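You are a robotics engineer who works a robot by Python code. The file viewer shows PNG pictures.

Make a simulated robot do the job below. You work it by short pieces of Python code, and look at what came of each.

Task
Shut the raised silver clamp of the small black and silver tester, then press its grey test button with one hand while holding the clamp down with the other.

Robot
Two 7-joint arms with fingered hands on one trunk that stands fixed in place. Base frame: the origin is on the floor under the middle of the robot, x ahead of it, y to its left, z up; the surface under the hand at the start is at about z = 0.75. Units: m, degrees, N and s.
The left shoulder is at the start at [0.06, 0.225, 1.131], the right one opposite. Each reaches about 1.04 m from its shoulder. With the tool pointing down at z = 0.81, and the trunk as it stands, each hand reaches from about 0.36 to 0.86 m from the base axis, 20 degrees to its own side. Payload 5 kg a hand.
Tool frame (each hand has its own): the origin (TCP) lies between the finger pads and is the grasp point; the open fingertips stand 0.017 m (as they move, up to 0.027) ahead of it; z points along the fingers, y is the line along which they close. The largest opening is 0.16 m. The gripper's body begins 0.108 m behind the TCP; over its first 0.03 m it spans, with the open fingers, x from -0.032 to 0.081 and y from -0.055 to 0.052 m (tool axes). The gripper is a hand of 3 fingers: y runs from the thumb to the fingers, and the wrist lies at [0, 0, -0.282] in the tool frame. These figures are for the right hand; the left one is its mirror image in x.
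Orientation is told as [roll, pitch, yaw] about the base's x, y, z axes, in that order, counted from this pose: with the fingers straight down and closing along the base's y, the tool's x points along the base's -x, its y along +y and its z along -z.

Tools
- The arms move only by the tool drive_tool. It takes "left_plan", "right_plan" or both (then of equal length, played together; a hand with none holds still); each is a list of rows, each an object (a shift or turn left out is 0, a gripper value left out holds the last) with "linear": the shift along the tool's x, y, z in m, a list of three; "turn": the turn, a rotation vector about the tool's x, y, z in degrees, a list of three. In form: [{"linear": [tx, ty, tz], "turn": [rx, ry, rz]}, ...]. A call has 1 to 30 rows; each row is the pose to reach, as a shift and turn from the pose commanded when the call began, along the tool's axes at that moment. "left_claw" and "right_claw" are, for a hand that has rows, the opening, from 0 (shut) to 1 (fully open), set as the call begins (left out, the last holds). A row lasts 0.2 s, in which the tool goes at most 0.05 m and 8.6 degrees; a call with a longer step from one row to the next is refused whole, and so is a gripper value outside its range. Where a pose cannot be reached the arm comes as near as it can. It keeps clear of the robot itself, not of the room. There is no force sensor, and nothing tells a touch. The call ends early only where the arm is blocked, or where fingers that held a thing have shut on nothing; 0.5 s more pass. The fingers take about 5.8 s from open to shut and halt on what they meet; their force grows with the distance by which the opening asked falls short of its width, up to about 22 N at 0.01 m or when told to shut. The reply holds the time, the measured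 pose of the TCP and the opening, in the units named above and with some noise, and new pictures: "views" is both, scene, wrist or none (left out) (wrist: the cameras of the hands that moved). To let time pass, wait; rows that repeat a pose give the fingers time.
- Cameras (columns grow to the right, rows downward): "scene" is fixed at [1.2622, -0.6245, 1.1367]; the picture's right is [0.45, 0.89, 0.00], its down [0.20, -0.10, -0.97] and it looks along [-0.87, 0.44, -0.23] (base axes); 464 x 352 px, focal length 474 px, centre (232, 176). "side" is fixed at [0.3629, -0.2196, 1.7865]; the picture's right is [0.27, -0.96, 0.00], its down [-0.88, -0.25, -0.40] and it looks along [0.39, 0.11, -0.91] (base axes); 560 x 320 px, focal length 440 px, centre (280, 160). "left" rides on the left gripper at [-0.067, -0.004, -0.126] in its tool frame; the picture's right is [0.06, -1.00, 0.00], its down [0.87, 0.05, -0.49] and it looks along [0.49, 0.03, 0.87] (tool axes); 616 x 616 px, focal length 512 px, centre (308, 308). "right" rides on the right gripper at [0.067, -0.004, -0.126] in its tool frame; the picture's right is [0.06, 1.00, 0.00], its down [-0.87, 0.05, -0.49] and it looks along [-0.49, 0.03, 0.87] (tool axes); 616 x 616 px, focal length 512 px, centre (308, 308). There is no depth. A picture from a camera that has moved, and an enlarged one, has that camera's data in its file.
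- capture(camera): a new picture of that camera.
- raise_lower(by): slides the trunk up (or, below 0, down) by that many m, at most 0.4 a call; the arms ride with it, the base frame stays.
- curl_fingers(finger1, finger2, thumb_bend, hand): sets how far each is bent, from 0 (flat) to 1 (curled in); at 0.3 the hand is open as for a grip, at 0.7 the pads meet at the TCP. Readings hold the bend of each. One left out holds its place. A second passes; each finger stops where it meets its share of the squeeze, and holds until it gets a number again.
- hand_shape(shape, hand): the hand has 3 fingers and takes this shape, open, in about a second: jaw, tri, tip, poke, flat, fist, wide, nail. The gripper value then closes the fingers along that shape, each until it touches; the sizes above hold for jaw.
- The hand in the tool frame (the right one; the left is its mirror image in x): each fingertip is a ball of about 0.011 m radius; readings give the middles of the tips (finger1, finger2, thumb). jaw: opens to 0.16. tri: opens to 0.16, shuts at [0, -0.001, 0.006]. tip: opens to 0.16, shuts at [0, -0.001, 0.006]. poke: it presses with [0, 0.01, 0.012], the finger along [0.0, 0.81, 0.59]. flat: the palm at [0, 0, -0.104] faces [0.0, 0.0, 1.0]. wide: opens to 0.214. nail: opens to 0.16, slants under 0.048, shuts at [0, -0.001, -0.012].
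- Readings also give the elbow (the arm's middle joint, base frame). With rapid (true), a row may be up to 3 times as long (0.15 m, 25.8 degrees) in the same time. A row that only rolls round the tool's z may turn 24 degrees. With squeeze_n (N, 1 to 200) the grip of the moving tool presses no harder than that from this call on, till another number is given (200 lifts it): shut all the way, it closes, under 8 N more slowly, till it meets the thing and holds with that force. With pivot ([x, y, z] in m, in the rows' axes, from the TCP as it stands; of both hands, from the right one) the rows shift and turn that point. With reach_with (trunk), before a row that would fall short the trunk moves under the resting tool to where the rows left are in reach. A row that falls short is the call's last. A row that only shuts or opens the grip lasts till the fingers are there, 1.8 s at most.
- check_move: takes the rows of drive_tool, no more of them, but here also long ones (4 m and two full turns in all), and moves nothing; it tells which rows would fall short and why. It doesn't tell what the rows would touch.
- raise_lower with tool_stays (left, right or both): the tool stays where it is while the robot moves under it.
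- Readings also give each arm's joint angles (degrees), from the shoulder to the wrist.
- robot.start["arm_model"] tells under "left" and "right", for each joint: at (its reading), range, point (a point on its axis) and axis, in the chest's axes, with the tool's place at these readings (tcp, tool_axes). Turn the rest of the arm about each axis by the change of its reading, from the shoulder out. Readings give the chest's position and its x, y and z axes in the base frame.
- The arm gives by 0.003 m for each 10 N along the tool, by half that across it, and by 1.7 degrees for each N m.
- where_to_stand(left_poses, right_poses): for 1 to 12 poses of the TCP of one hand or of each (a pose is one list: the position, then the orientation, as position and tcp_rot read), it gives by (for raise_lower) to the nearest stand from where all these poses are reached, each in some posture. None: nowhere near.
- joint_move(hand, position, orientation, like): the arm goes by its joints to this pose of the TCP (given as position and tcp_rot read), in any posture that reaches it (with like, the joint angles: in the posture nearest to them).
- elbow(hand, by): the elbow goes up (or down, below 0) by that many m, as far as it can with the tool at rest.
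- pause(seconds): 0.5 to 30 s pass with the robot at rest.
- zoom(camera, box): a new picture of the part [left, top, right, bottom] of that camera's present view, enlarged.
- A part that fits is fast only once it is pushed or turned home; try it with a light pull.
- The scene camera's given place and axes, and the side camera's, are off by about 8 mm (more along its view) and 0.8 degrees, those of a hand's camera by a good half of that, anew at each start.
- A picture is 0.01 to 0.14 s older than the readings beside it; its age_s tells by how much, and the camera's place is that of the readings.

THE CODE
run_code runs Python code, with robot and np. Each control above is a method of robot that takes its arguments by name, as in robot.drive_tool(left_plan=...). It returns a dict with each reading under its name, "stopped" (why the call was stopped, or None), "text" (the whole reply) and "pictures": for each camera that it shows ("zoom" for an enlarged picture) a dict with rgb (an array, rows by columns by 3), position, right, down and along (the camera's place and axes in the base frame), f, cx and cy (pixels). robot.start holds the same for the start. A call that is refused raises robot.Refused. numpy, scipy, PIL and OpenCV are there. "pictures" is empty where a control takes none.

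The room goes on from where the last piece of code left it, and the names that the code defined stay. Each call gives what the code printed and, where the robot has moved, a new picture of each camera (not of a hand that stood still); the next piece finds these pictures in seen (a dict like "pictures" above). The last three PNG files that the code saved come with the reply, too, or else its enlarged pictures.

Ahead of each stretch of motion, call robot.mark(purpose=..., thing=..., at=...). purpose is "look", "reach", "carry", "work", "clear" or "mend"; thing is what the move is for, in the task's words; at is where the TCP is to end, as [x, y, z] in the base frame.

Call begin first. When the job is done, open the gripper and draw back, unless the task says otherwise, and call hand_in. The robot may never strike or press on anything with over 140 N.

Request:
begin()

```text
The code runs in /workdir/runs/start0.
clock: 0.0
left_position: [0.5305, 0.05, 1.1362]
left_tcp_rot: [0.0, 0.0, 0.0]
left_width: 0.1598
left_shape: jaw
left_bend: [0.3, 0.3, 0.3]
left_fingertips: [[-0.0148, 0.0916, 0.0057], [0.0148, 0.0918, 0.0058], [0.0005, -0.0921, 0.0053]]
left_joint angles: [-31.7, 25.8, -3.4, 92.9, -41.7, 85.5, 100.5]
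left_elbow: [0.2404, 0.2421, 1.4915]
right_position: [0.4124, -0.4566, 1.0914]
right_tcp_rot: [0.1, 0.0, -0.1]
right_width: 0.1598
right_shape: jaw
right_bend: [0.3, 0.3, 0.3]
right_fingertips: [[0.0145, 0.09, 0.0069], [-0.0148, 0.0898, 0.0072], [0.0002, -0.0919, 0.0045]]
right_joint angles: [36.4, -0.7, 15.3, 112.5, -41.4, 73.5, -122.7]
right_elbow: [0.0936, -0.3745, 1.5049]
trunk travel left (down, up): [-0.519, 0.071]
chest position: [0.0002, -0.0004, 1.1304]
chest axes: [[1.0, 0.0002, -0.0001], [-0.0002, 1.0, 0.0001], [0.0001, -0.0001, 1.0]]
at 0 s; pictures: scene, right, left, side
```

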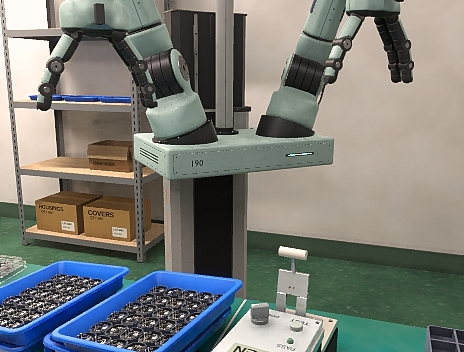

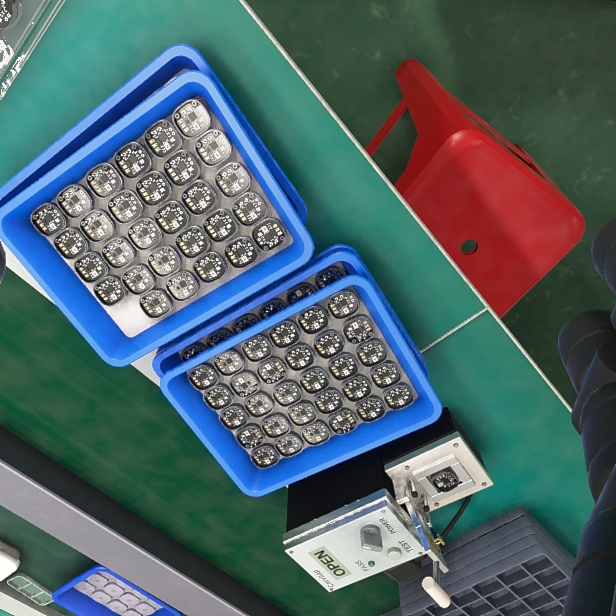

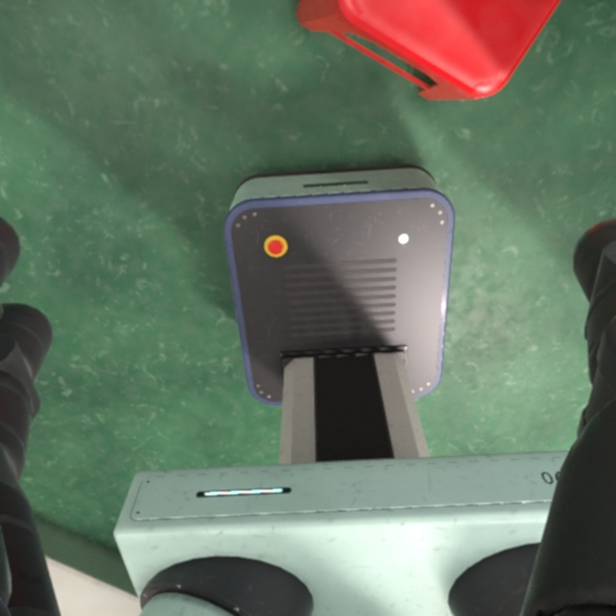

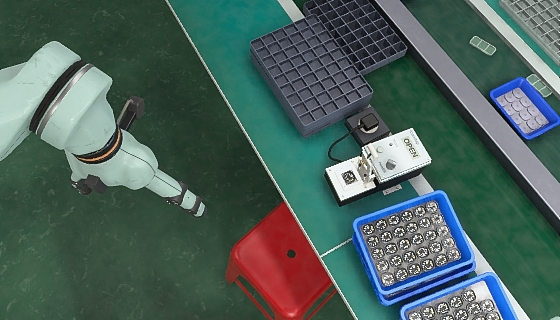

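```python
print(robot.start.keys())
for k,p in robot.start['pictures'].items():
    print(k,{a:b for a,b in p.items() if a!='rgb'})
from PIL import Image
Z={}
def zoom(cam,box,name):
    r=robot.zoom(camera=cam,box=box)
    p=r['pictures']['zoom']; Z[name]=p
    Image.fromarray(p['rgb']).save(name+'.png')
    print(name,p['rgb'].shape,{a:b for a,b in p.items() if a!='rgb'})
    return p
zoom('scene',[220,232,350,352],'sc1')
zoom('side',[315,110,445,220],'si1')
zoom('right',[270,400,500,616],'r1')
print(robot.start['arm_model'])
```

```text
dict_keys(['stopped', 'text', 'clock', 'left_position', 'left_tcp_rot', 'left_width', 'left_shape', 'left_bend', 'left_fingertips', 'left_joint angles', 'left_elbow', 'right_position', 'right_tcp_rot', 'right_width', 'right_shape', 'right_bend', 'right_fingertips', 'right_joint angles', 'right_elbow', 'trunk travel left (down, up)', 'chest position', 'chest axes', 'pictures', 'arm_model'])
scene {'position': array([ 1.2622, -0.6245,  1.1367]), 'right': array([0.4541, 0.891 , 0.    ]), 'down': array([ 0.2032, -0.1036, -0.9736]), 'along': array([-0.8675,  0.4421, -0.2281]), 'f': 474.2, 'cx': 232.0, 'cy': 176.0, 'age_s': 0.042}
right {'position': array([ 0.345 , -0.4601,  1.2189]), 'right': array([-0.0641,  0.9979,  0.0011]), 'down': array([0.8689, 0.0553, 0.4919]), 'along': array([ 0.4908,  0.0325, -0.8706]), 'f': 512.4, 'cx': 308.0, 'cy': 308.0, 'age_s': 0.042}
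left {'position': array([0.5967, 0.0452, 1.2619]), 'right': array([-0.0619, -0.9981,  0.0015]), 'down': array([-0.8689,  0.0546,  0.4919]), 'along': array([-0.4911,  0.0291, -0.8706]), 'f': 512.4, 'cx': 308.0, 'cy': 308.0, 'age_s': 0.022}
side {'position': array([ 0.3629, -0.2196,  1.7865]), 'right': array([ 0.2718, -0.9623,  0.    ]), 'down': array([-0.8802, -0.2486, -0.4042]), 'along': array([ 0.389 ,  0.1099, -0.9147]), 'f': 439.6, 'cx': 280.0, 'cy': 160.0, 'age_s': 0.048}
sc1 (352, 464, 3) {'position': array([ 1.2622, -0.6245,  1.1367]), 'right': array([0.4541, 0.891 , 0.    ]), 'down': array([ 0.2032, -0.1036, -0.9736]), 'along': array([-0.8675,  0.4421, -0.2281]), 'f': 1391.0, 'cx': 76.5, 'cy': -164.3, 'age_s': 0.042}
si1 (320, 560, 3) {'position': array([ 0.3629, -0.2196,  1.7865]), 'right': array([ 0.2718, -0.9623,  0.    ]), 'down': array([-0.8802, -0.2486, -0.4042]), 'along': array([ 0.389 ,  0.1099, -0.9147]), 'f': 1278.8, 'cx': -10.9, 'cy': 145.5, 'age_s': 0.048}
r1 (616, 616, 3) {'position': array([ 0.345 , -0.4601,  1.2189]), 'right': array([-0.0641,  0.9979,  0.0011]), 'down': array([0.8689, 0.0553, 0.4919]), 'along': array([ 0.4908,  0.0325, -0.8706]), 'f': 1372.2, 'cx': 101.8, 'cy': -208.9, 'age_s': 0.042}
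{'left': {'at': [-31.72, 25.76, -3.39, 92.9, -41.72, 85.49, 100.51], 'range': [[-129.0, 129.0], [-84.0, 118.0], [-147.0, 147.0], [2.0, 147.0], [-164.0, 164.0], [-164.0, 164.0], [-172.0, 172.0]], 'point': [[0.0599, 0.1663, -0.1604], [0.0599, 0.2249, 0.0001], [0.1045, 0.2363, 0.1115], [0.2394, 0.2415, 0.3611], [0.343, 0.182, 0.3616], [0.5295, 0.0499, 0.2874], [0.5295, 0.0499, 0.2174]], 'axis': [[-0.0001, 0.343, 0.9394], [0.5259, 0.799, -0.2917], [-0.3696, -0.0942, -0.9244], [0.4797, 0.8327, -0.2767], [-0.7761, 0.5497, 0.309], [0.1578, 0.8515, 0.5001], [-0.0001, 0.0001, 1.0]], 'slides': [False, False, False, False, False, False, False], 'tcp': [0.5295, 0.0498, 0.0056], 'tool_axes': [[-1.0, -0.0002, -0.0001], [-0.0002, 1.0, -0.0001], [0.0001, -0.0001, -1.0]]}, 'right': {'at': [36.43, -0.73, 15.35, 112.49, -41.39, 73.45, -122.71], 'range': [[-129.0, 129.0], [-84.0, 118.0], [-147.0, 147.0], [2.0, 147.0], [-164.0, 164.0], [-164.0, 164.0], [-172.0, 172.0]], 'point': [[0.0599, -0.1662, -0.1603], [0.0599, -0.2247, 0.0001], [0.0587, -0.2652, 0.1136], [0.0921, -0.3729, 0.3741], [0.2035, -0.4113, 0.3539], [0.4116, -0.4564, 0.2425], [0.4116, -0.4563, 0.1725]], 'axis': [[0.0001, 0.3428, -0.9394], [0.5939, 0.7558, 0.2759], [-0.0103, -0.3357, 0.9419], [0.3597, 0.8777, 0.3167], [0.866, -0.1877, -0.4635], [0.4681, 0.7288, -0.4998], [0.0003, 0.0003, -1.0]], 'slides': [False, False, False, False, False, False, False], 'tcp': [0.4117, -0.4563, -0.0392], 'tool_axes': [[-1.0, 0.0, -0.0003], [0.0, 1.0, 0.0002], [0.0003, 0.0003, -1.0]]}}
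at 0 s; pictures: sc1.png, si1.png, r1.png
```

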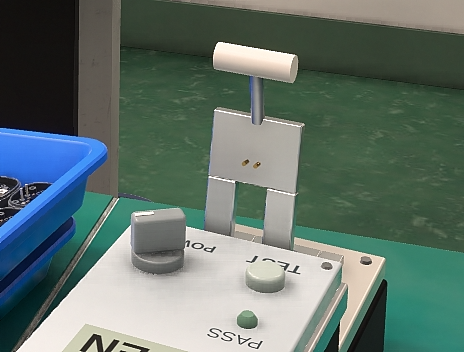

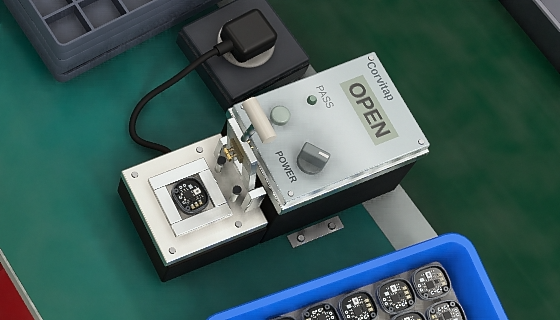

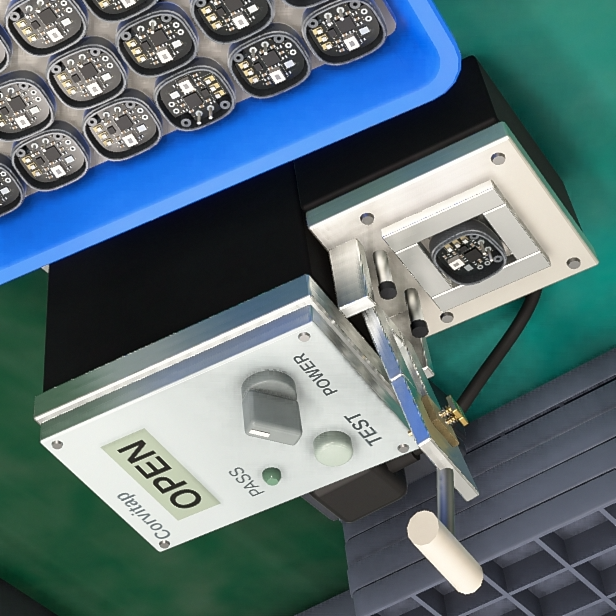

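```python
zoom('scene',[245,240,335,340],'sc2')
zoom('side',[322,135,412,205],'si2')
zoom('right',[370,420,500,616],'r2')
for n in ['sc2','si2','r2']:
    im=Image.fromarray(Z[n]['rgb']); im.resize((im.width*2,im.height*2),Image.LANCZOS).save(n+'.png')
```

```text
sc2 (352, 464, 3) {'position': array([ 1.2622, -0.6245,  1.1367]), 'right': array([0.4541, 0.891 , 0.    ]), 'down': array([ 0.2032, -0.1036, -0.9736]), 'along': array([-0.8675,  0.4421, -0.2281]), 'f': 1669.2, 'cx': 27.8, 'cy': -225.3, 'age_s': 0.042}
si2 (320, 560, 3) {'position': array([ 0.3629, -0.2196,  1.7865]), 'right': array([ 0.2718, -0.9623,  0.    ]), 'down': array([-0.8802, -0.2486, -0.4042]), 'along': array([ 0.389 ,  0.1099, -0.9147]), 'f': 2009.6, 'cx': -117.7, 'cy': 114.3, 'age_s': 0.048}
r2 (616, 616, 3) {'position': array([ 0.345 , -0.4601,  1.2189]), 'right': array([-0.0641,  0.9979,  0.0011]), 'down': array([0.8689, 0.0553, 0.4919]), 'along': array([ 0.4908,  0.0325, -0.8706]), 'f': 1610.3, 'cx': -91.1, 'cy': -352.0, 'age_s': 0.042}
at 0 s; pictures: sc2.png, si2.png, r2.png
```

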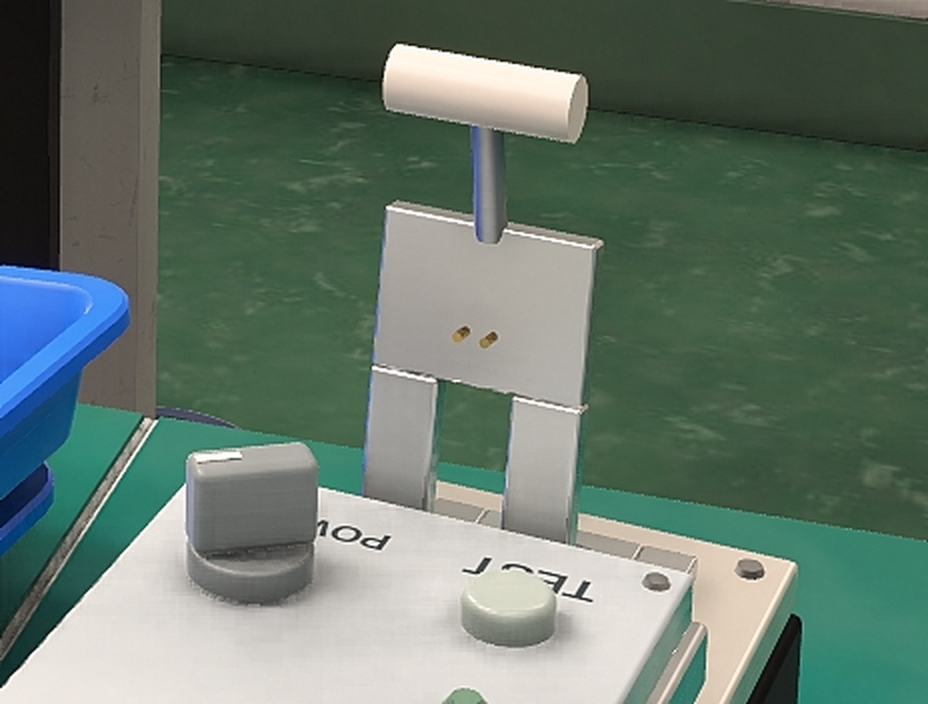

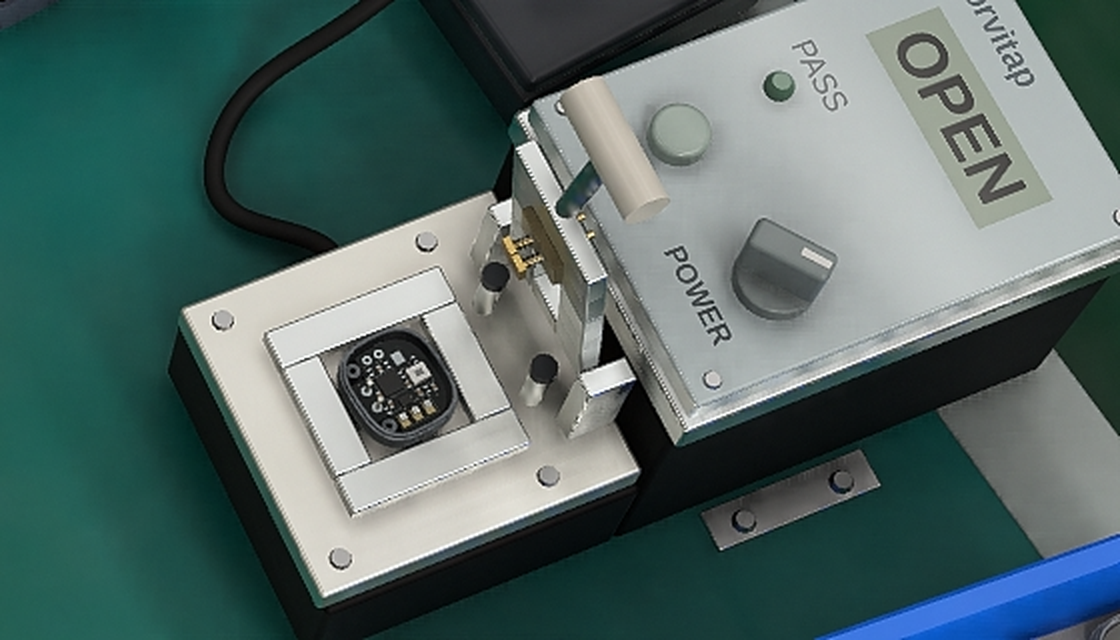

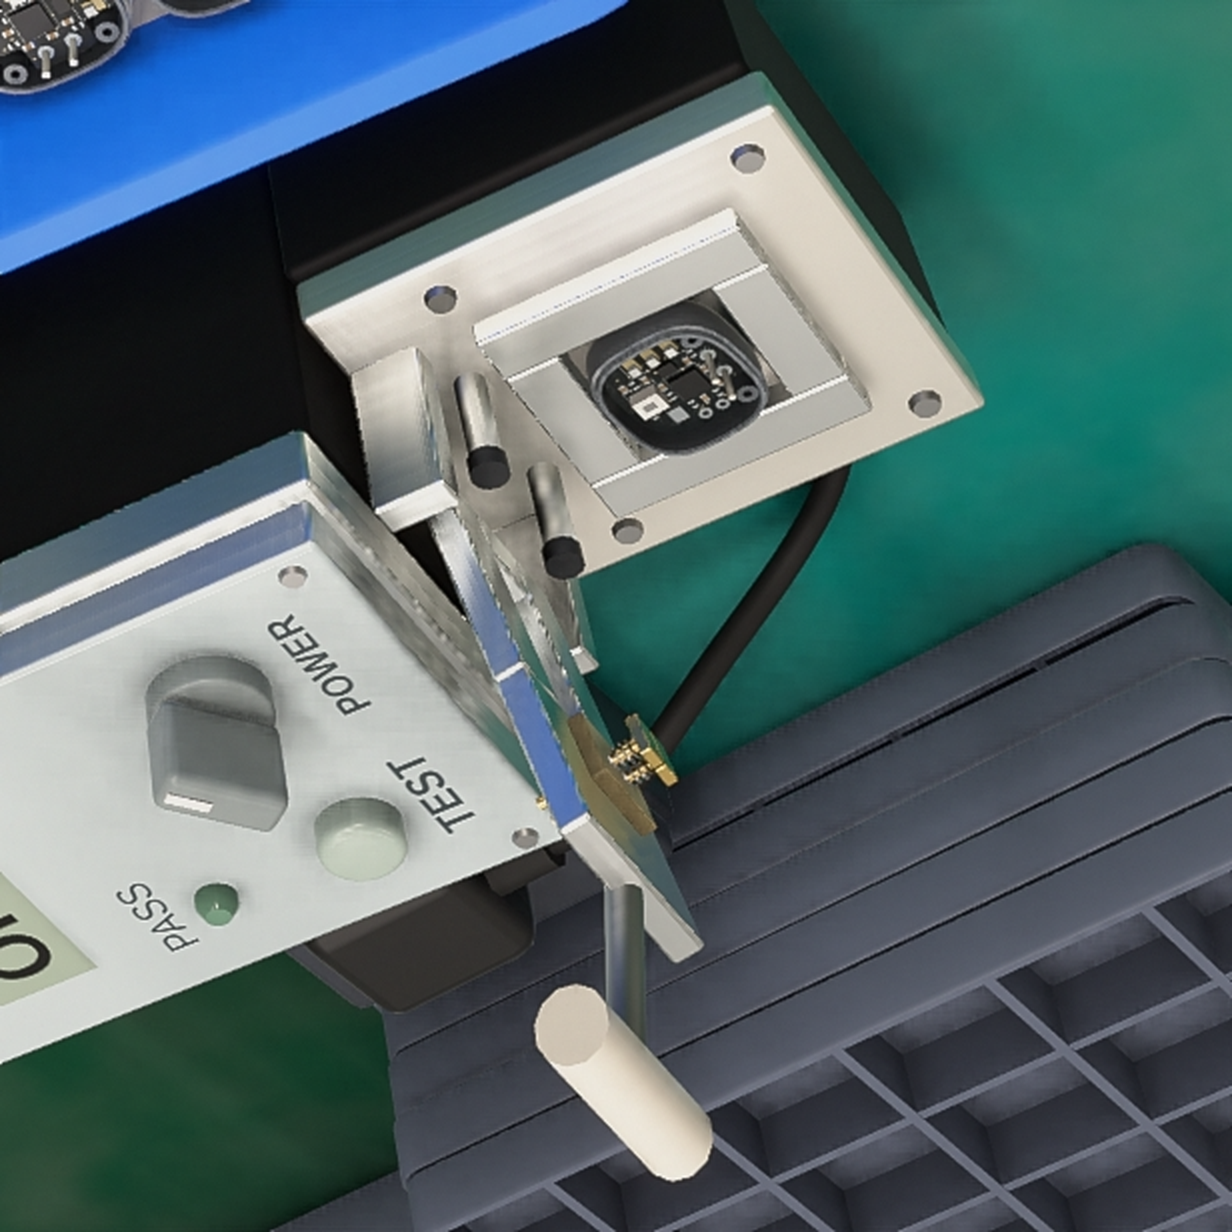

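```python
from scipy.optimize import least_squares
from scipy.spatial.transform import Rotation as Rot
np.set_printoptions(precision=4,suppress=True,linewidth=160)
obs={
'btn':{'sc2':(509,595),'si2':(680,131),'r2':(361,849)},
'scrT':{'sc2':(656,579),'si2':(563,106),'r2':(526,839)},
'scrP':{'si2':(713,379),'r2':(292,578)},
'A':{'sc2':(749,566),'si2':(222,320),'r2':(926,405)},
'B':{'si2':(340,559),'r2':(748,160)},
'C':{'si2':(548,476),'r2':(440,300)},
'D':{'si2':(427,242),'r2':(627,532)},
'hR':{'si2':(648,209),'r2':(572,1024),'sc2':(393,78)},
'hL':{'sc2':(579,108),'si2':(583,88),'r2':(677,1142)},
'mark':{'sc2':(218,457),'si2':(816,258),'r2':(188,803)},
'postR':{'si2':(543,366),'r2':(489,470)},
'postL':{'si2':(495,274),'r2':(563,560)},
'blkR':{'si2':(608,378),'r2':(415,505)},
'plRb':{'sc2':(388,208),'si2':(607,277),'r2':(562,830)},
'plLb':{'sc2':(598,248),'si2':(532,141),'r2':(679,962)},
'plRf':{'si2':(590,284),'r2':(588,815)},
'plLf':{'si2':(516,148),'r2':(702,946)},
'led':{'si2':(780,84),'r2':(216,909)},
'jointR':{'sc2':(372,368),'r2':(499,678)},
}
def proj(p,X,dp=np.zeros(6)):
    R=np.array([p['right'],p['down'],p['along']])
    R=R@Rot.from_rotvec(dp[3:]).as_matrix().T
    c=R@(X-p['position']-dp[:3])
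    return np.array([p['cx']+p['f']*c[0]/c[2],p['cy']+p['f']*c[1]/c[2]])
cams=['sc2','si2','r2']; names=list(obs)
sig={'sc2':(.008,.8),'si2':(.008,.8),'r2':(.004,.45)}
def res(v):
    out=[]
    for i,c in enumerate(cams):
        d=v[6*i:6*i+6]; out+=list(d[:3]/sig[c][0]*1.5)+list(d[3:]/np.radians(sig[c][1])*1.5)
    for j,n in enumerate(names):
        X=v[18+3*j:21+3*j]
        for c,uv in obs[n].items():
            i=cams.index(c)
            out+=list((proj(Z[c],X,v[6*i:6*i+6])-np.array(uv)/2)/1.0)
    return np.array(out)
v0=np.r_[np.zeros(18),np.tile([.75,-.3,.85],len(names))]
s=least_squares(res,v0)
print(s.cost); 
for i,c in enumerate(cams): print(c,s.x[6*i:6*i+3],np.degrees(s.x[6*i+3:6*i+6]))
P={n:s.x[18+3*j:21+3*j] for j,n in enumerate(names)}
cov=np.linalg.inv(s.jac.T@s.jac)
for j,n in enumerate(names): print(n,P[n],np.sqrt(np.diag(cov)[18+3*j:21+3*j]))
print(res(s.x)[18:].round(1))
```

```text
7.2281917863890754
sc2 [ 0.     -0.0018  0.0089] [0.7208 0.6315 0.239 ]
si2 [ 0.0006  0.0017 -0.0002] [-0.2673 -0.0327 -0.3243]
r2 [-0.0002  0.     -0.0022] [-0.      0.2437  0.1239]
btn [ 0.8476 -0.3311  0.8592] [0.0035 0.0033 0.0042]
scrT [ 0.8485 -0.3014  0.8552] [0.0035 0.0034 0.0043]
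scrP [ 0.7847 -0.3516  0.8547] [0.0035 0.0032 0.0043]
A [ 0.787  -0.2306  0.8093] [0.0035 0.0037 0.0047]
B [ 0.7307 -0.2746  0.8089] [0.0034 0.0035 0.0046]
C [ 0.7674 -0.3217  0.8086] [0.0035 0.0034 0.0046]
D [ 0.8235 -0.278   0.8092] [0.0037 0.0035 0.0047]
hR [ 0.7897 -0.319   0.9276] [0.0033 0.0031 0.0038]
hL [ 0.8166 -0.2982  0.9281] [0.0034 0.0032 0.0039]
mark [ 0.8135 -0.3675  0.8764] [0.0034 0.0032 0.004 ]
postR [ 0.7892 -0.3127  0.8265] [0.0035 0.0034 0.0045]
postL [ 0.8111 -0.2957  0.8265] [0.0036 0.0034 0.0046]
blkR [ 0.7853 -0.3282  0.838 ] [0.0035 0.0033 0.0044]
plRb [ 0.7837 -0.3158  0.8999] [0.0033 0.0032 0.004 ]
plLb [ 0.8146 -0.2915  0.8999] [0.0034 0.0033 0.004 ]
plRf [ 0.7807 -0.3123  0.8994] [0.0034 0.0032 0.004 ]
plLf [ 0.8115 -0.2883  0.8994] [0.0034 0.0033 0.0041]
led [ 0.8691 -0.3537  0.8568] [0.0038 0.0033 0.0044]
jointR [ 0.7866 -0.3197  0.8707] [0.0034 0.0033 0.0041]
[-0.2  0.2  0.4  0.2  0.5  0.2  0.4 -0.1  0.4  0.5 -0.1 -0.   0.  -0.   0.  -0.   0.   0.1  0.1  0.1  0.1  0.   0.3 -0.2  0.2 -0.2  0.1 -0.1  0.1 -0.1 -0.1
  0.1 -0.1  0.1 -0.1  0.7 -0.2  0.3  0.4  0.1  0.1 -0.2 -0.3  0.  -0.3 -0.  -0.3  0.2  0.2  0.1  0.4  0.1 -0.2  0.1 -0.1  0.1 -0.3  0.1 -0.2  0.1 -0.   0.
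 -0.   0.  -0.5  0.1 -0.2 -0.6  0.2 -0.1 -0.3 -0.3 -0.1 -1.1 -0.  -0.6 -0.3  0.1 -0.2  0.1  0.  -0.   0.  -0.   0.2 -0.   0.1 -0.1  0.4 -0.3 -0.3 -0.2]
at 0 s; pictures: none, as the robot has not moved
```

```python
u=(P['A']-P['B'])+(P['D']-P['C'])+(P['scrT']-P['scrP']); u[2]=0; u/=np.linalg.norm(u)
f=np.cross([0,0,1],u); zz=np.array([0,0,1.])
O=(P['C']+P['D'])/2; O[2]=0
print(u,f,O,np.degrees(np.arctan2(u[1],u[0])))
def T(X): return np.array([(X-O)@u,(X-O)@f,X[2]])
def W(a,b,c): return O+a*u+b*f+c*zz
for n in names: print(n,T(P[n]))
DP={c:s.x[6*i:6*i+6] for i,c in enumerate(cams)}
def tri(o):
    r=least_squares(lambda X:np.concatenate([proj(Z[c],X,DP[c])-np.array(uv)/2 for c,uv in o.items()]),[.8,-.3,.85])
    return T(r.x),round(r.cost,2)
def onplane(c,uv,ax,val,sc=2):
    def F(v):
        t=np.insert(v,ax,val); return proj(Z[c],W(*t),DP[c])-np.array(uv)/sc
    return np.insert(least_squares(F,np.delete([0,0,.85],ax)).x,ax,val)
print('block top corners', tri({'si2':(590,397),'r2':(444,481)}),tri({'si2':(635,378),'r2':(374,509)}),tri({'si2':(580,376),'r2':(457,501)}),tri({'si2':(624,359),'r2':(389,530)}))
print('block bottom',tri({'si2':(571,437),'r2':(417,346)}))
print('nest corners',tri({'si2':(352,508),'r2':(738,223)}),tri({'si2':(529,440),'r2':(477,343)}),tri({'si2':(267,335),'r2':(871,410)}))
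print('pcb',tri({'si2':(392,387),'r2':(688,383)}))
print('platform',tri({'si2':(321,598),'r2':(773,106)}),tri({'si2':(182,313),'r2':(984,404),'sc2':(797,564)}))
print('box corner',tri({'si2':(697,409),'r2':(309,538)}))
for uv in [(430,520),(455,510),(499,678),(524,668),(562,830),(588,815)]:
    print(uv,onplane('r2',uv,0,-0.0195))
print('pins',tri({'si2':(514,255),'r2':(655,750)}))
print('rod base',tri({'si2':(567,208),'r2':(624,890),'sc2':(489,236)}))
print('knob',tri({'si2':(838,256),'r2':(157,805),'sc2':(187,458)}),tri({'si2':(764,220),'r2':(275,827),'sc2':(318,452)}))
```

```text
[0.7874 0.6164 0.    ] [-0.6164  0.7874  0.    ] [ 0.7954 -0.2998  0.    ] 38.0523541481827
btn [ 0.0218 -0.0568  0.8592]
scrT [ 0.0408 -0.0339  0.8552]
scrP [-0.0403 -0.0341  0.8547]
A [0.0361 0.0597 0.8093]
B [-0.0354  0.0598  0.8089]
C [-0.0356  0.0001  0.8086]
D [ 0.0356 -0.0001  0.8092]
hR [-0.0164 -0.0115  0.9276]
hL [ 0.0177 -0.0118  0.9281]
mark [-0.0275 -0.0644  0.8764]
postR [-0.0129 -0.0063  0.8265]
postL [ 0.0149 -0.0064  0.8265]
blkR [-0.0254 -0.0161  0.838 ]
plRb [-0.019  -0.0053  0.8999]
plLb [ 0.0203 -0.0053  0.8999]
plRf [-0.0193 -0.0007  0.8994]
plLf [ 0.0197 -0.0008  0.8994]
led [ 0.0248 -0.0878  0.8568]
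jointR [-0.0192 -0.0103  0.8707]
block top corners (array([-0.0285, -0.009 ,  0.8386]), np.float64(0.18)) (array([-0.0279, -0.0226,  0.8375]), np.float64(0.0)) (array([-0.0222, -0.0097,  0.838 ]), np.float64(0.01)) (array([-0.0223, -0.0227,  0.8378]), np.float64(0.36))
block bottom (array([-0.0285, -0.0091,  0.8092]), np.float64(2.63))
nest corners (array([-0.0246,  0.0519,  0.8104]), np.float64(0.45)) (array([-0.0256,  0.0013,  0.8115]), np.float64(0.08)) (array([0.0262, 0.0521, 0.8138]), np.float64(0.04))
pcb (array([0.0002, 0.0287, 0.8152]), np.float64(0.02))
platform (array([-0.0427,  0.0685,  0.8074]), np.float64(0.11)) (array([0.0435, 0.0681, 0.8074]), np.float64(1.91))
box corner (array([-0.0456, -0.0275,  0.8532]), np.float64(0.26))
(430, 520) [-0.0195 -0.0163  0.837 ]
(455, 510) [-0.0195 -0.0114  0.8372]
(499, 678) [-0.0195 -0.01    0.8711]
(524, 668) [-0.0195 -0.0055  0.8712]
(562, 830) [-0.0195 -0.0052  0.9002]
(588, 815) [-0.0195 -0.0006  0.8995]
pins (array([0.0012, 0.0055, 0.8783]), np.float64(0.75))
rod base (array([ 0.0008, -0.0051,  0.8986]), np.float64(2.48))
knob (array([-0.0308, -0.0687,  0.8774]), np.float64(6.07)) (array([-0.0132, -0.0562,  0.8763]), np.float64(7.26))
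at 0 s; pictures: none, as the robot has not moved
```

```python
R0=np.diag([-1.,1,-1])
def Rof(rpy): return Rot.from_euler('xyz',rpy,degrees=True).as_matrix()@R0
def rpyof(R): return Rot.from_matrix(R@R0.T).as_euler('xyz',degrees=True)
def Rleft(t,yaw=0):
    t=np.radians(t); z=-np.sin(t)*f-np.cos(t)*zz; y=np.cos(t)*f-np.sin(t)*zz
    return Rot.from_euler('z',yaw,degrees=True).as_matrix()@np.c_[np.cross(y,z),y,z]
st=robot.start
def rows(p0,Ra,poses):
    return [{'linear':list(map(float,Ra.T@(p-p0))),'turn':list(map(float,Rot.from_matrix(Ra.T@R).as_rotvec(degrees=True)))} for p,R in poses]
pL=np.array(st['left_position']);RL=Rof(st['left_tcp_rot'])
pR=np.array(st['right_position']);RR=Rof(st['right_tcp_rot'])
for t,yaw in [(40,0),(45,0),(50,0),(55,0),(45,15),(40,15)]:
    R=Rleft(t,yaw)
    ps=[W(0,-0.035,0.97),W(0,-0.035,0.93),W(0,0.04,0.915),W(0,0.081,0.855)]
    print(t,yaw,rpyof(R),robot.where_to_stand(left_poses=[list(p)+list(rpyof(R)) for p in ps])['text'])
    print('   ',robot.check_move(left_plan=rows(pL,RL,[(p,R) for p in ps]))['text'])
zoom('scene',[20,0,200,130],'hR')
zoom('side',[50,80,230,230],'hL')
zoom('side',[230,0,560,320],'wide')
```

```text
40 0 [-40.      -0.      38.0524] by: None
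    left hand would fall short: row 1, 2 (row 1: the arm is stretched; short by 0.011 m and 1.0 degrees; another posture of the arm reaches the last pose; with reach_with the robot looks for a place from which the rows are in reach)
left fingertips at the last pose, as now bent (base frame): [[0.716, -0.175, 0.793], [0.692, -0.194, 0.793], [0.79, -0.294, 0.911]]
45 0 [-45.       0.      38.0524] by: None
    every row is in reach
left fingertips at the last pose, as now bent (base frame): [[0.719, -0.18, 0.787], [0.696, -0.198, 0.787], [0.787, -0.29, 0.917]]
50 0 [-50.       0.      38.0524] by: None
    every row is in reach
left fingertips at the last pose, as now bent (base frame): [[0.723, -0.185, 0.782], [0.7, -0.203, 0.782], [0.783, -0.286, 0.923]]
55 0 [-55.       0.      38.0524] by: 0.0
    every row is in reach
left fingertips at the last pose, as now bent (base frame): [[0.727, -0.19, 0.778], [0.704, -0.208, 0.778], [0.78, -0.281, 0.928]]
45 15 [-45.       0.      53.0524] by: None
    every row is in reach
left fingertips at the last pose, as now bent (base frame): [[0.706, -0.188, 0.787], [0.688, -0.212, 0.787], [0.799, -0.278, 0.917]]
40 15 [-40.       0.      53.0524] by: None
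    every row is in reach
left fingertips at the last pose, as now bent (base frame): [[0.701, -0.185, 0.793], [0.683, -0.209, 0.793], [0.804, -0.281, 0.911]]
hR (352, 464, 3) {'position': array([ 1.2622, -0.6245,  1.1367]), 'right': array([0.4541, 0.891 , 0.    ]), 'down': array([ 0.2032, -0.1036, -0.9736]), 'along': array([-0.8675,  0.4421, -0.2281]), 'f': 1222.4, 'cx': 546.5, 'cy': 453.7, 'age_s': 0.042}
hL (320, 560, 3) {'position': array([ 0.3629, -0.2196,  1.7865]), 'right': array([ 0.2718, -0.9623,  0.    ]), 'down': array([-0.8802, -0.2486, -0.4042]), 'along': array([ 0.389 ,  0.1099, -0.9147]), 'f': 937.8, 'cx': 578.7, 'cy': 170.7, 'age_s': 0.048}
wide (320, 560, 3) {'position': array([ 0.3629, -0.2196,  1.7865]), 'right': array([ 0.2718, -0.9623,  0.    ]), 'down': array([-0.8802, -0.2486, -0.4042]), 'along': array([ 0.389 ,  0.1099, -0.9147]), 'f': 439.6, 'cx': 280.0, 'cy': 160.0, 'age_s': 0.048}
at 0 s; pictures: scene, side, hR.png, hL.png, wide.png
```

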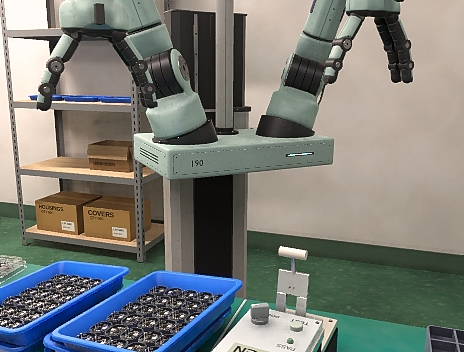

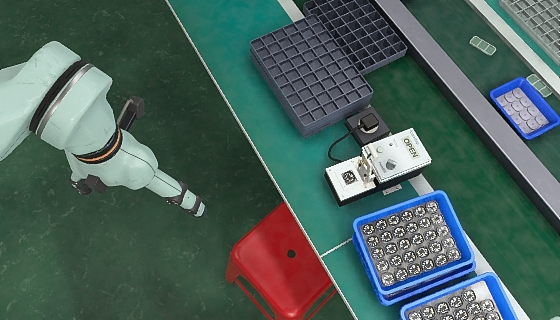

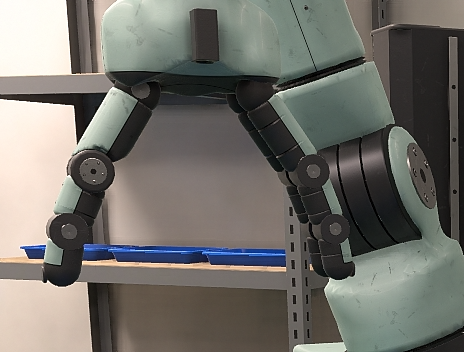

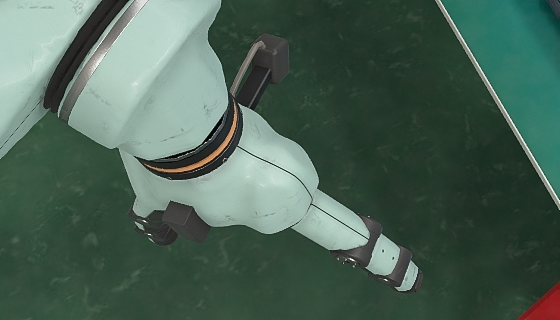

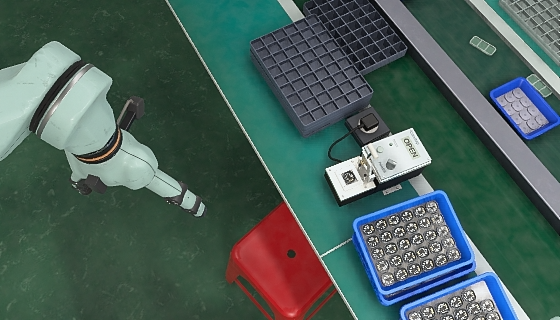

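```python
robot.mark(purpose='reach',thing='grey test button',at=[float(x) for x in pR])
r=robot.hand_shape(shape='poke',hand='right')
print(r['text'])
zoom('scene',[20,0,200,130],'hR')
im=Image.fromarray(Z['hR']['rgb']); im.resize((im.width*2,im.height*2),Image.LANCZOS).save('hR.png')
```

```text
clock: 1.6
left_position: [0.5305, 0.0499, 1.1362]
left_tcp_rot: [0.0, 0.0, 0.0]
left_width: 0.1598
left_shape: jaw
left_bend: [0.3, 0.3, 0.3]
left_fingertips: [[-0.0148, 0.0916, 0.0057], [0.0148, 0.0918, 0.0058], [0.0005, -0.0921, 0.0053]]
left_joint angles: [-31.7, 25.8, -3.4, 92.9, -41.7, 85.5, 100.5]
left_elbow: [0.2404, 0.2421, 1.4915]
right_position: [0.4123, -0.4567, 1.0915]
right_tcp_rot: [0.1, 0.0, -0.1]
right_width: 0.0002
right_shape: poke
right_bend: [0.71, 0.71, 1.0]
right_fingertips: [[0.0146, 0.0228, -0.0187], [-0.0154, 0.0227, -0.0194], [0.0004, 0.0264, -0.0171]]
right_joint angles: [36.4, -0.7, 15.3, 112.5, -41.4, 73.5, -122.7]
right_elbow: [0.0936, -0.3745, 1.5049]
trunk travel left (down, up): [-0.519, 0.071]
chest position: [0.0002, -0.0004, 1.1304]
chest axes: [[1.0, 0.0, -0.0001], [0.0, 1.0, 0.0001], [0.0001, -0.0001, 1.0]]
hR (352, 464, 3) {'position': array([ 1.2622, -0.6245,  1.1367]), 'right': array([0.4541, 0.891 , 0.    ]), 'down': array([ 0.2032, -0.1036, -0.9736]), 'along': array([-0.8675,  0.4421, -0.2281]), 'f': 1222.4, 'cx': 546.5, 'cy': 453.7, 'age_s': 0.015}
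at 2 s; pictures: scene, right, side, hR.png
```

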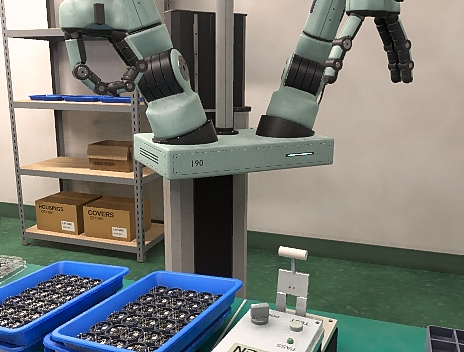

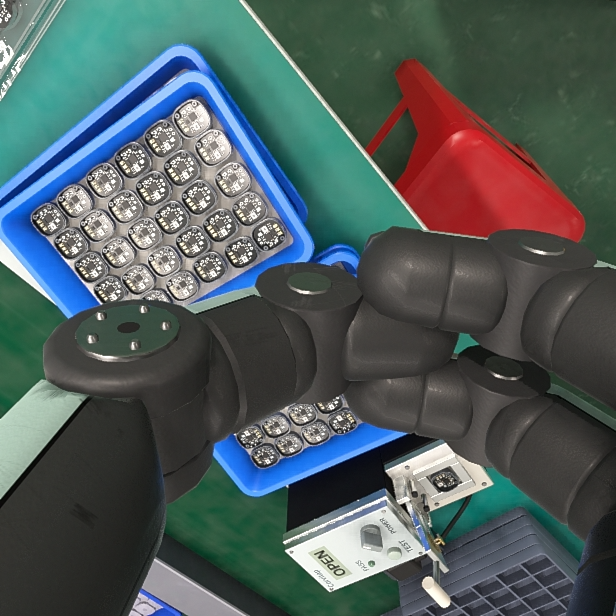

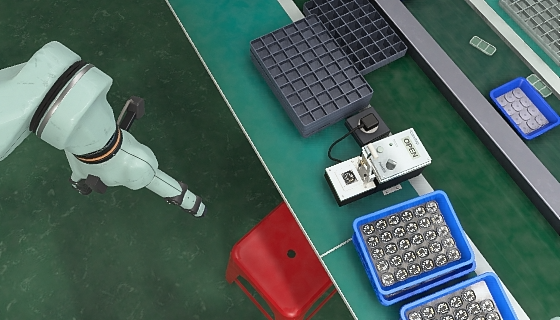

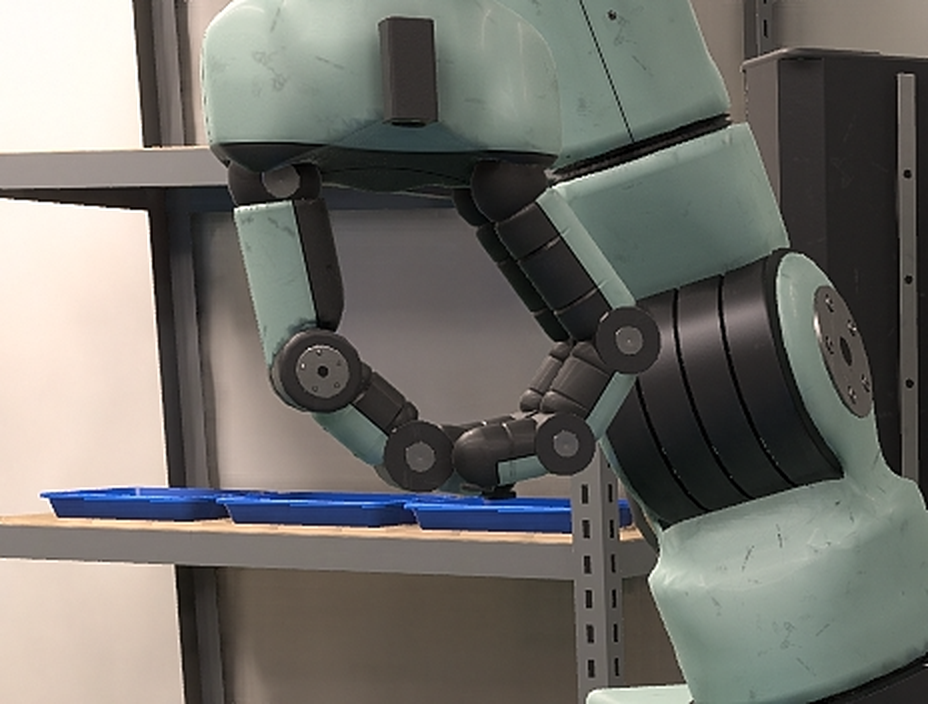

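```python
r=robot.pause(seconds=0.5)
for k in ['clock','right_width','right_bend','right_fingertips']: print(k,r[k])
```

```text
clock 2.1
right_width 0.0002
right_bend [0.71, 0.71, 1.0]
right_fingertips [[0.0147, 0.0261, -0.0243], [-0.0148, 0.026, -0.0236], [-0.0004, 0.0295, -0.0223]]
at 2 s; pictures: scene, side
```

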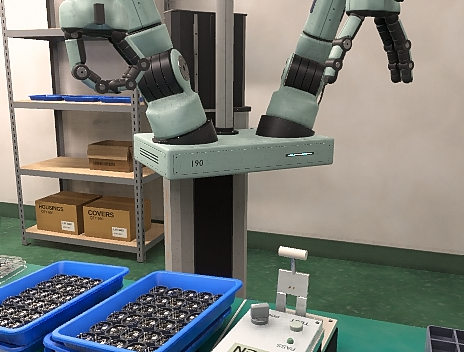

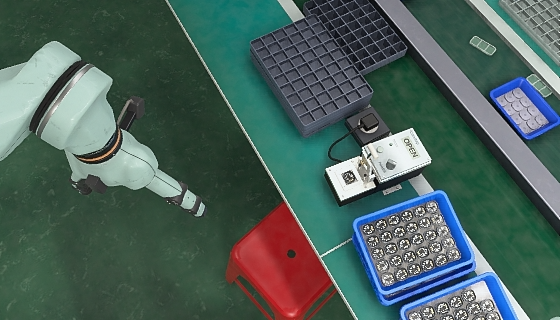

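```python
r=robot.pause(seconds=2)
for k in ['clock','right_width','right_bend','right_fingertips']: print(k,r[k])
zoom('scene',[20,0,200,130],'hR')
im=Image.fromarray(Z['hR']['rgb']); im.resize((im.width*2,im.height*2),Image.LANCZOS).save('hR.png')
r=robot.capture(camera='right'); Image.fromarray(r['pictures']['right']['rgb']).save('rc.png'); print(r['text'])
```

```text
clock 4.1
right_width 0.0002
right_bend [0.7, 0.7, 1.0]
right_fingertips [[0.016, 0.0262, -0.0252], [-0.0154, 0.0263, -0.0249], [-0.0002, 0.029, -0.0235]]
hR (352, 464, 3) {'position': array([ 1.2622, -0.6245,  1.1367]), 'right': array([0.4541, 0.891 , 0.    ]), 'down': array([ 0.2032, -0.1036, -0.9736]), 'along': array([-0.8675,  0.4421, -0.2281]), 'f': 1222.4, 'cx': 546.5, 'cy': 453.7, 'age_s': 0.035}
taken
at 4 s; pictures: scene, side, hR.png, rc.png
```

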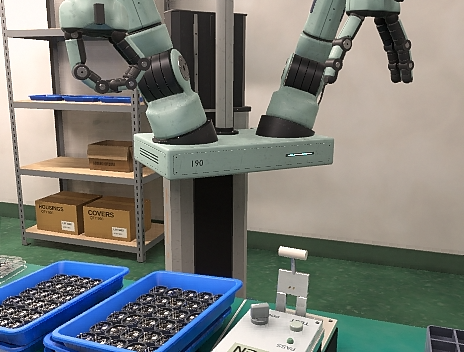

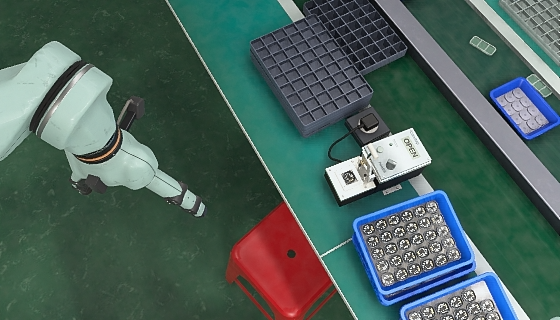

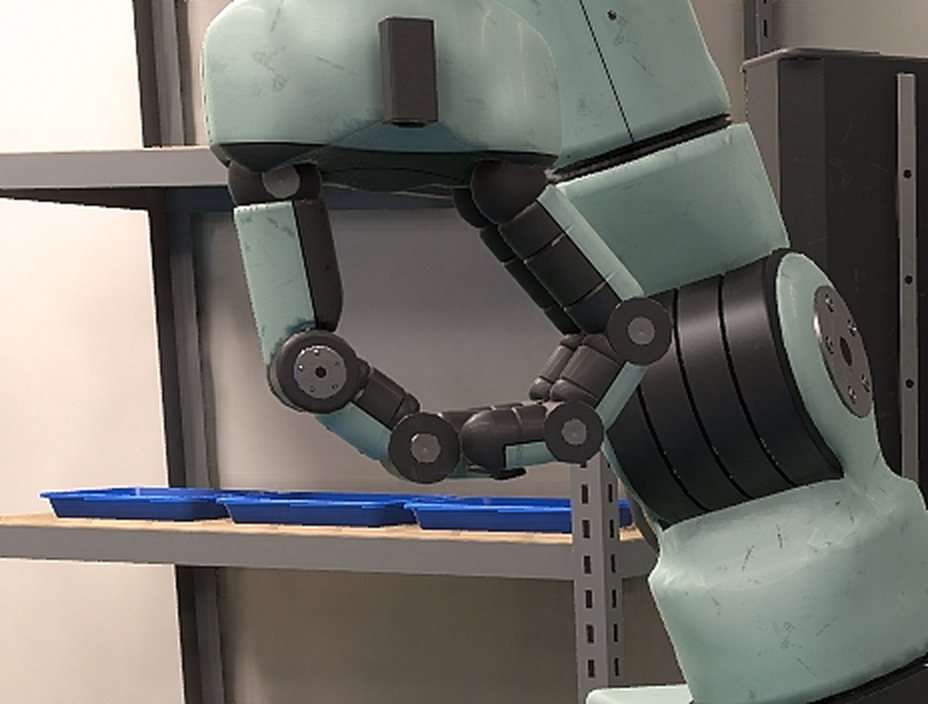

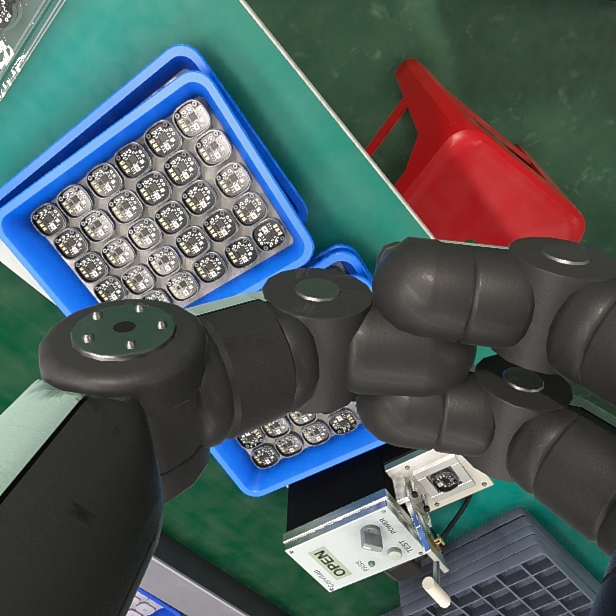

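```python
robot.mark(purpose='mend',thing='right hand shape for the grey test button',at=[float(x) for x in pR])
r=robot.curl_fingers(finger1=0.3,finger2=0.3,thumb_bend=0.8,hand='right')
for k in ['stopped','clock','right_width','right_shape','right_bend','right_fingertips']: print(k,r[k])
def zs(cam,box,name,sc=2):
    rr=robot.zoom(camera=cam,box=[int(b) for b in box]); p=rr['pictures']['zoom']; Z[name]=p
    im=Image.fromarray(p['rgb']); im.resize((im.width*sc,im.height*sc),Image.LANCZOS).save(name+'.png'); return p
zs('scene',[20,0,200,130],'hR');
```

```text
stopped None
clock 5.4
right_width 0.0002
right_shape fingers
right_bend [0.74, 0.74, 0.9]
right_fingertips [[0.0154, 0.017, -0.0215], [-0.0147, 0.0176, -0.0212], [0.0, 0.0194, -0.0197]]
at 5 s; pictures: scene, side, hR.png
```

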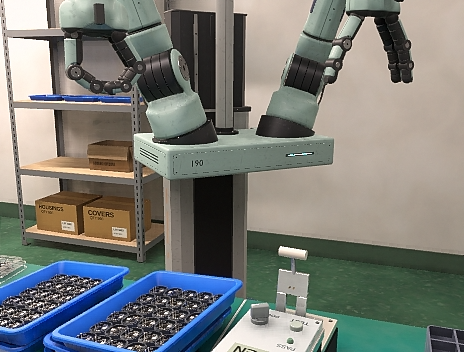

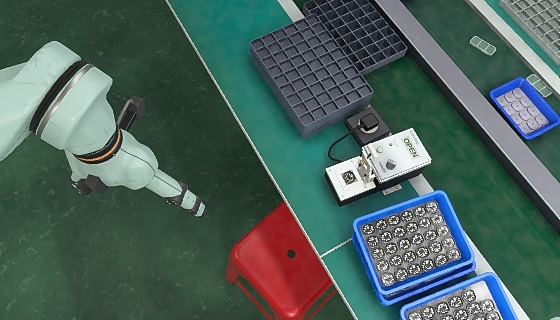

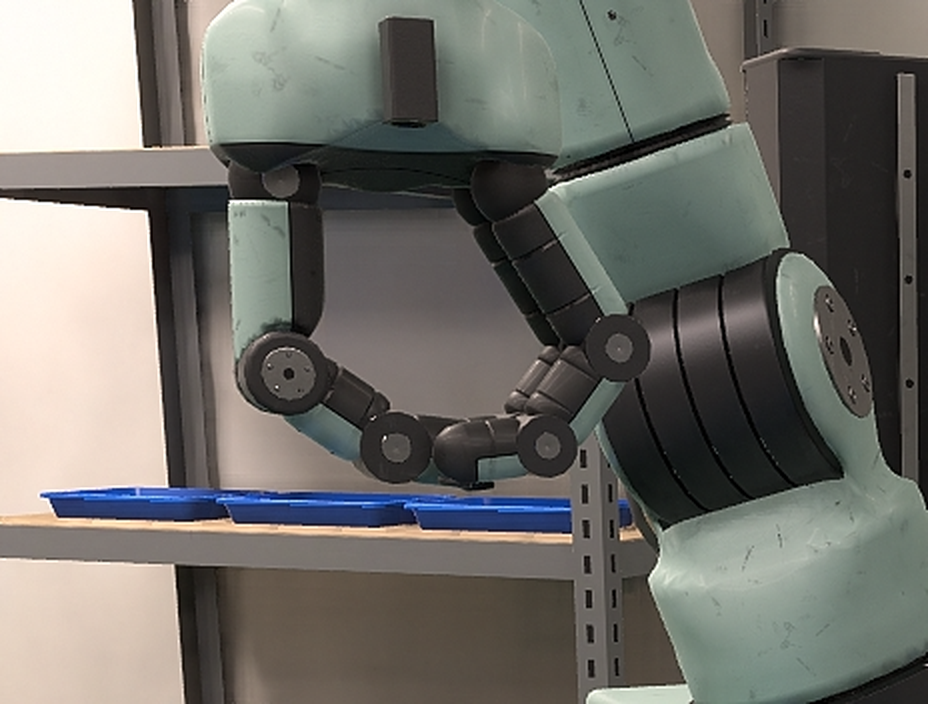

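```python
r=robot.hand_shape(shape='jaw',hand='right')
def show(r,h):
    for k in ['stopped','clock']+[h+'_'+x for x in ['position','tcp_rot','width','shape','bend','fingertips','joint angles','elbow']]+['chest position']: print(k,r[k])
show(r,'right')
zs('scene',[20,0,200,130],'hR');
```

```text
stopped None
clock 6.3
right_position [0.4123, -0.4567, 1.0914]
right_tcp_rot [0.1, 0.0, -0.1]
right_width 0.1597
right_shape jaw
right_bend [0.31, 0.31, 0.3]
right_fingertips [[0.0152, 0.0881, 0.0073], [-0.0148, 0.0884, 0.0074], [0.0001, -0.0894, 0.0071]]
right_joint angles [36.4, -0.7, 15.3, 112.5, -41.4, 73.5, -122.7]
right_elbow [0.0936, -0.3745, 1.5049]
chest position [0.0002, -0.0004, 1.1304]
at 6 s; pictures: scene, right, side, hR.png
```

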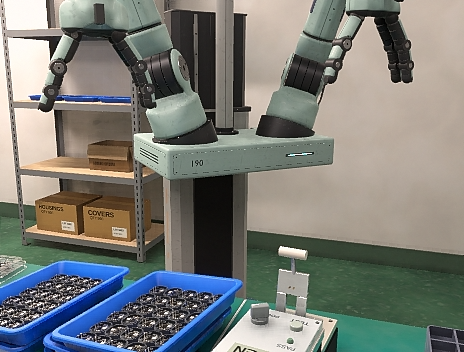

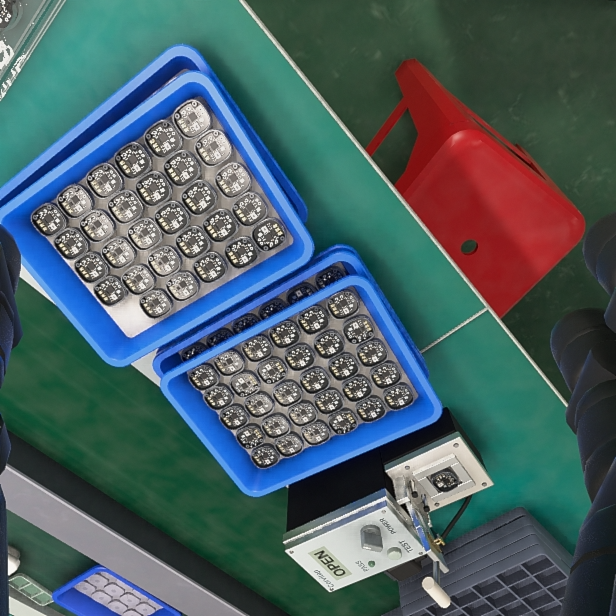

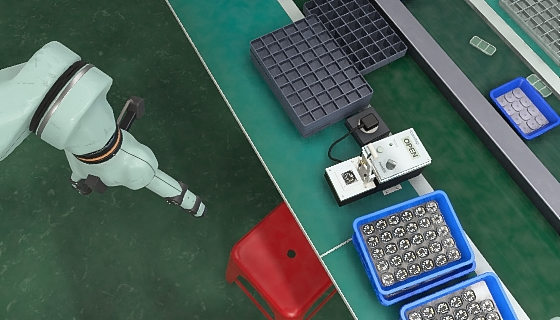

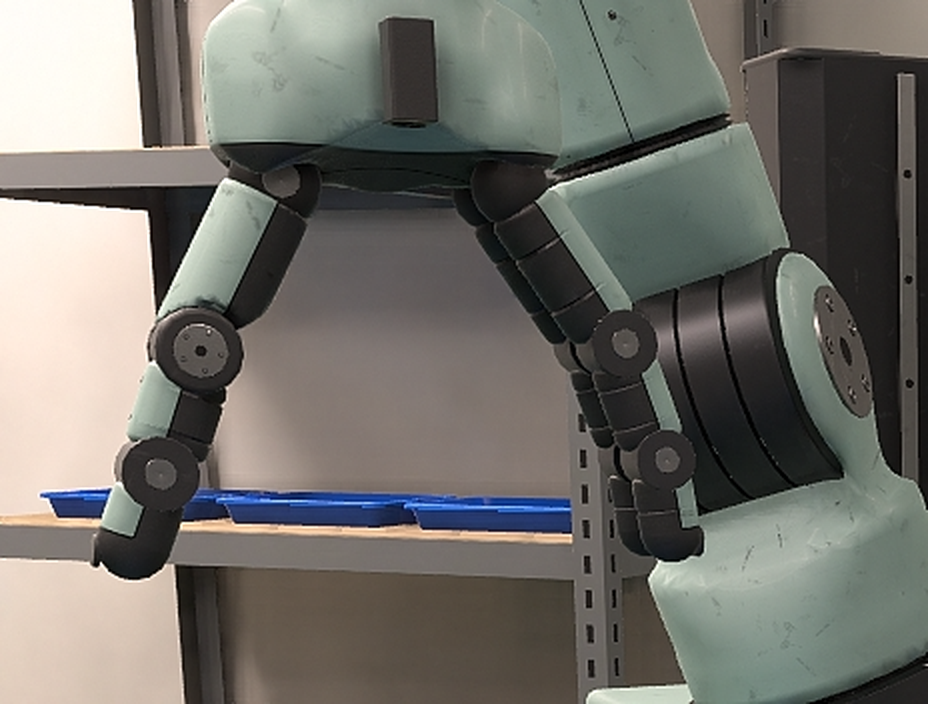

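```python
robot.mark(purpose='reach',thing='grey test button',at=[float(x) for x in pR])
r=robot.curl_fingers(thumb_bend=0.7,hand='right')
show(r,'right')
zs('scene',[20,0,200,130],'hR');
```

```text
stopped None
clock 7.6
right_position [0.4123, -0.4567, 1.0914]
right_tcp_rot [0.1, 0.0, -0.1]
right_width 0.1236
right_shape fingers
right_bend [0.3, 0.3, 0.31]
right_fingertips [[0.015, 0.09, 0.0057], [-0.0151, 0.0893, 0.0058], [0.0001, -0.0469, 0.017]]
right_joint angles [36.4, -0.7, 15.3, 112.5, -41.4, 73.5, -122.7]
right_elbow [0.0936, -0.3745, 1.5049]
chest position [0.0002, -0.0004, 1.1304]
at 8 s; pictures: scene, right, side, hR.png
```

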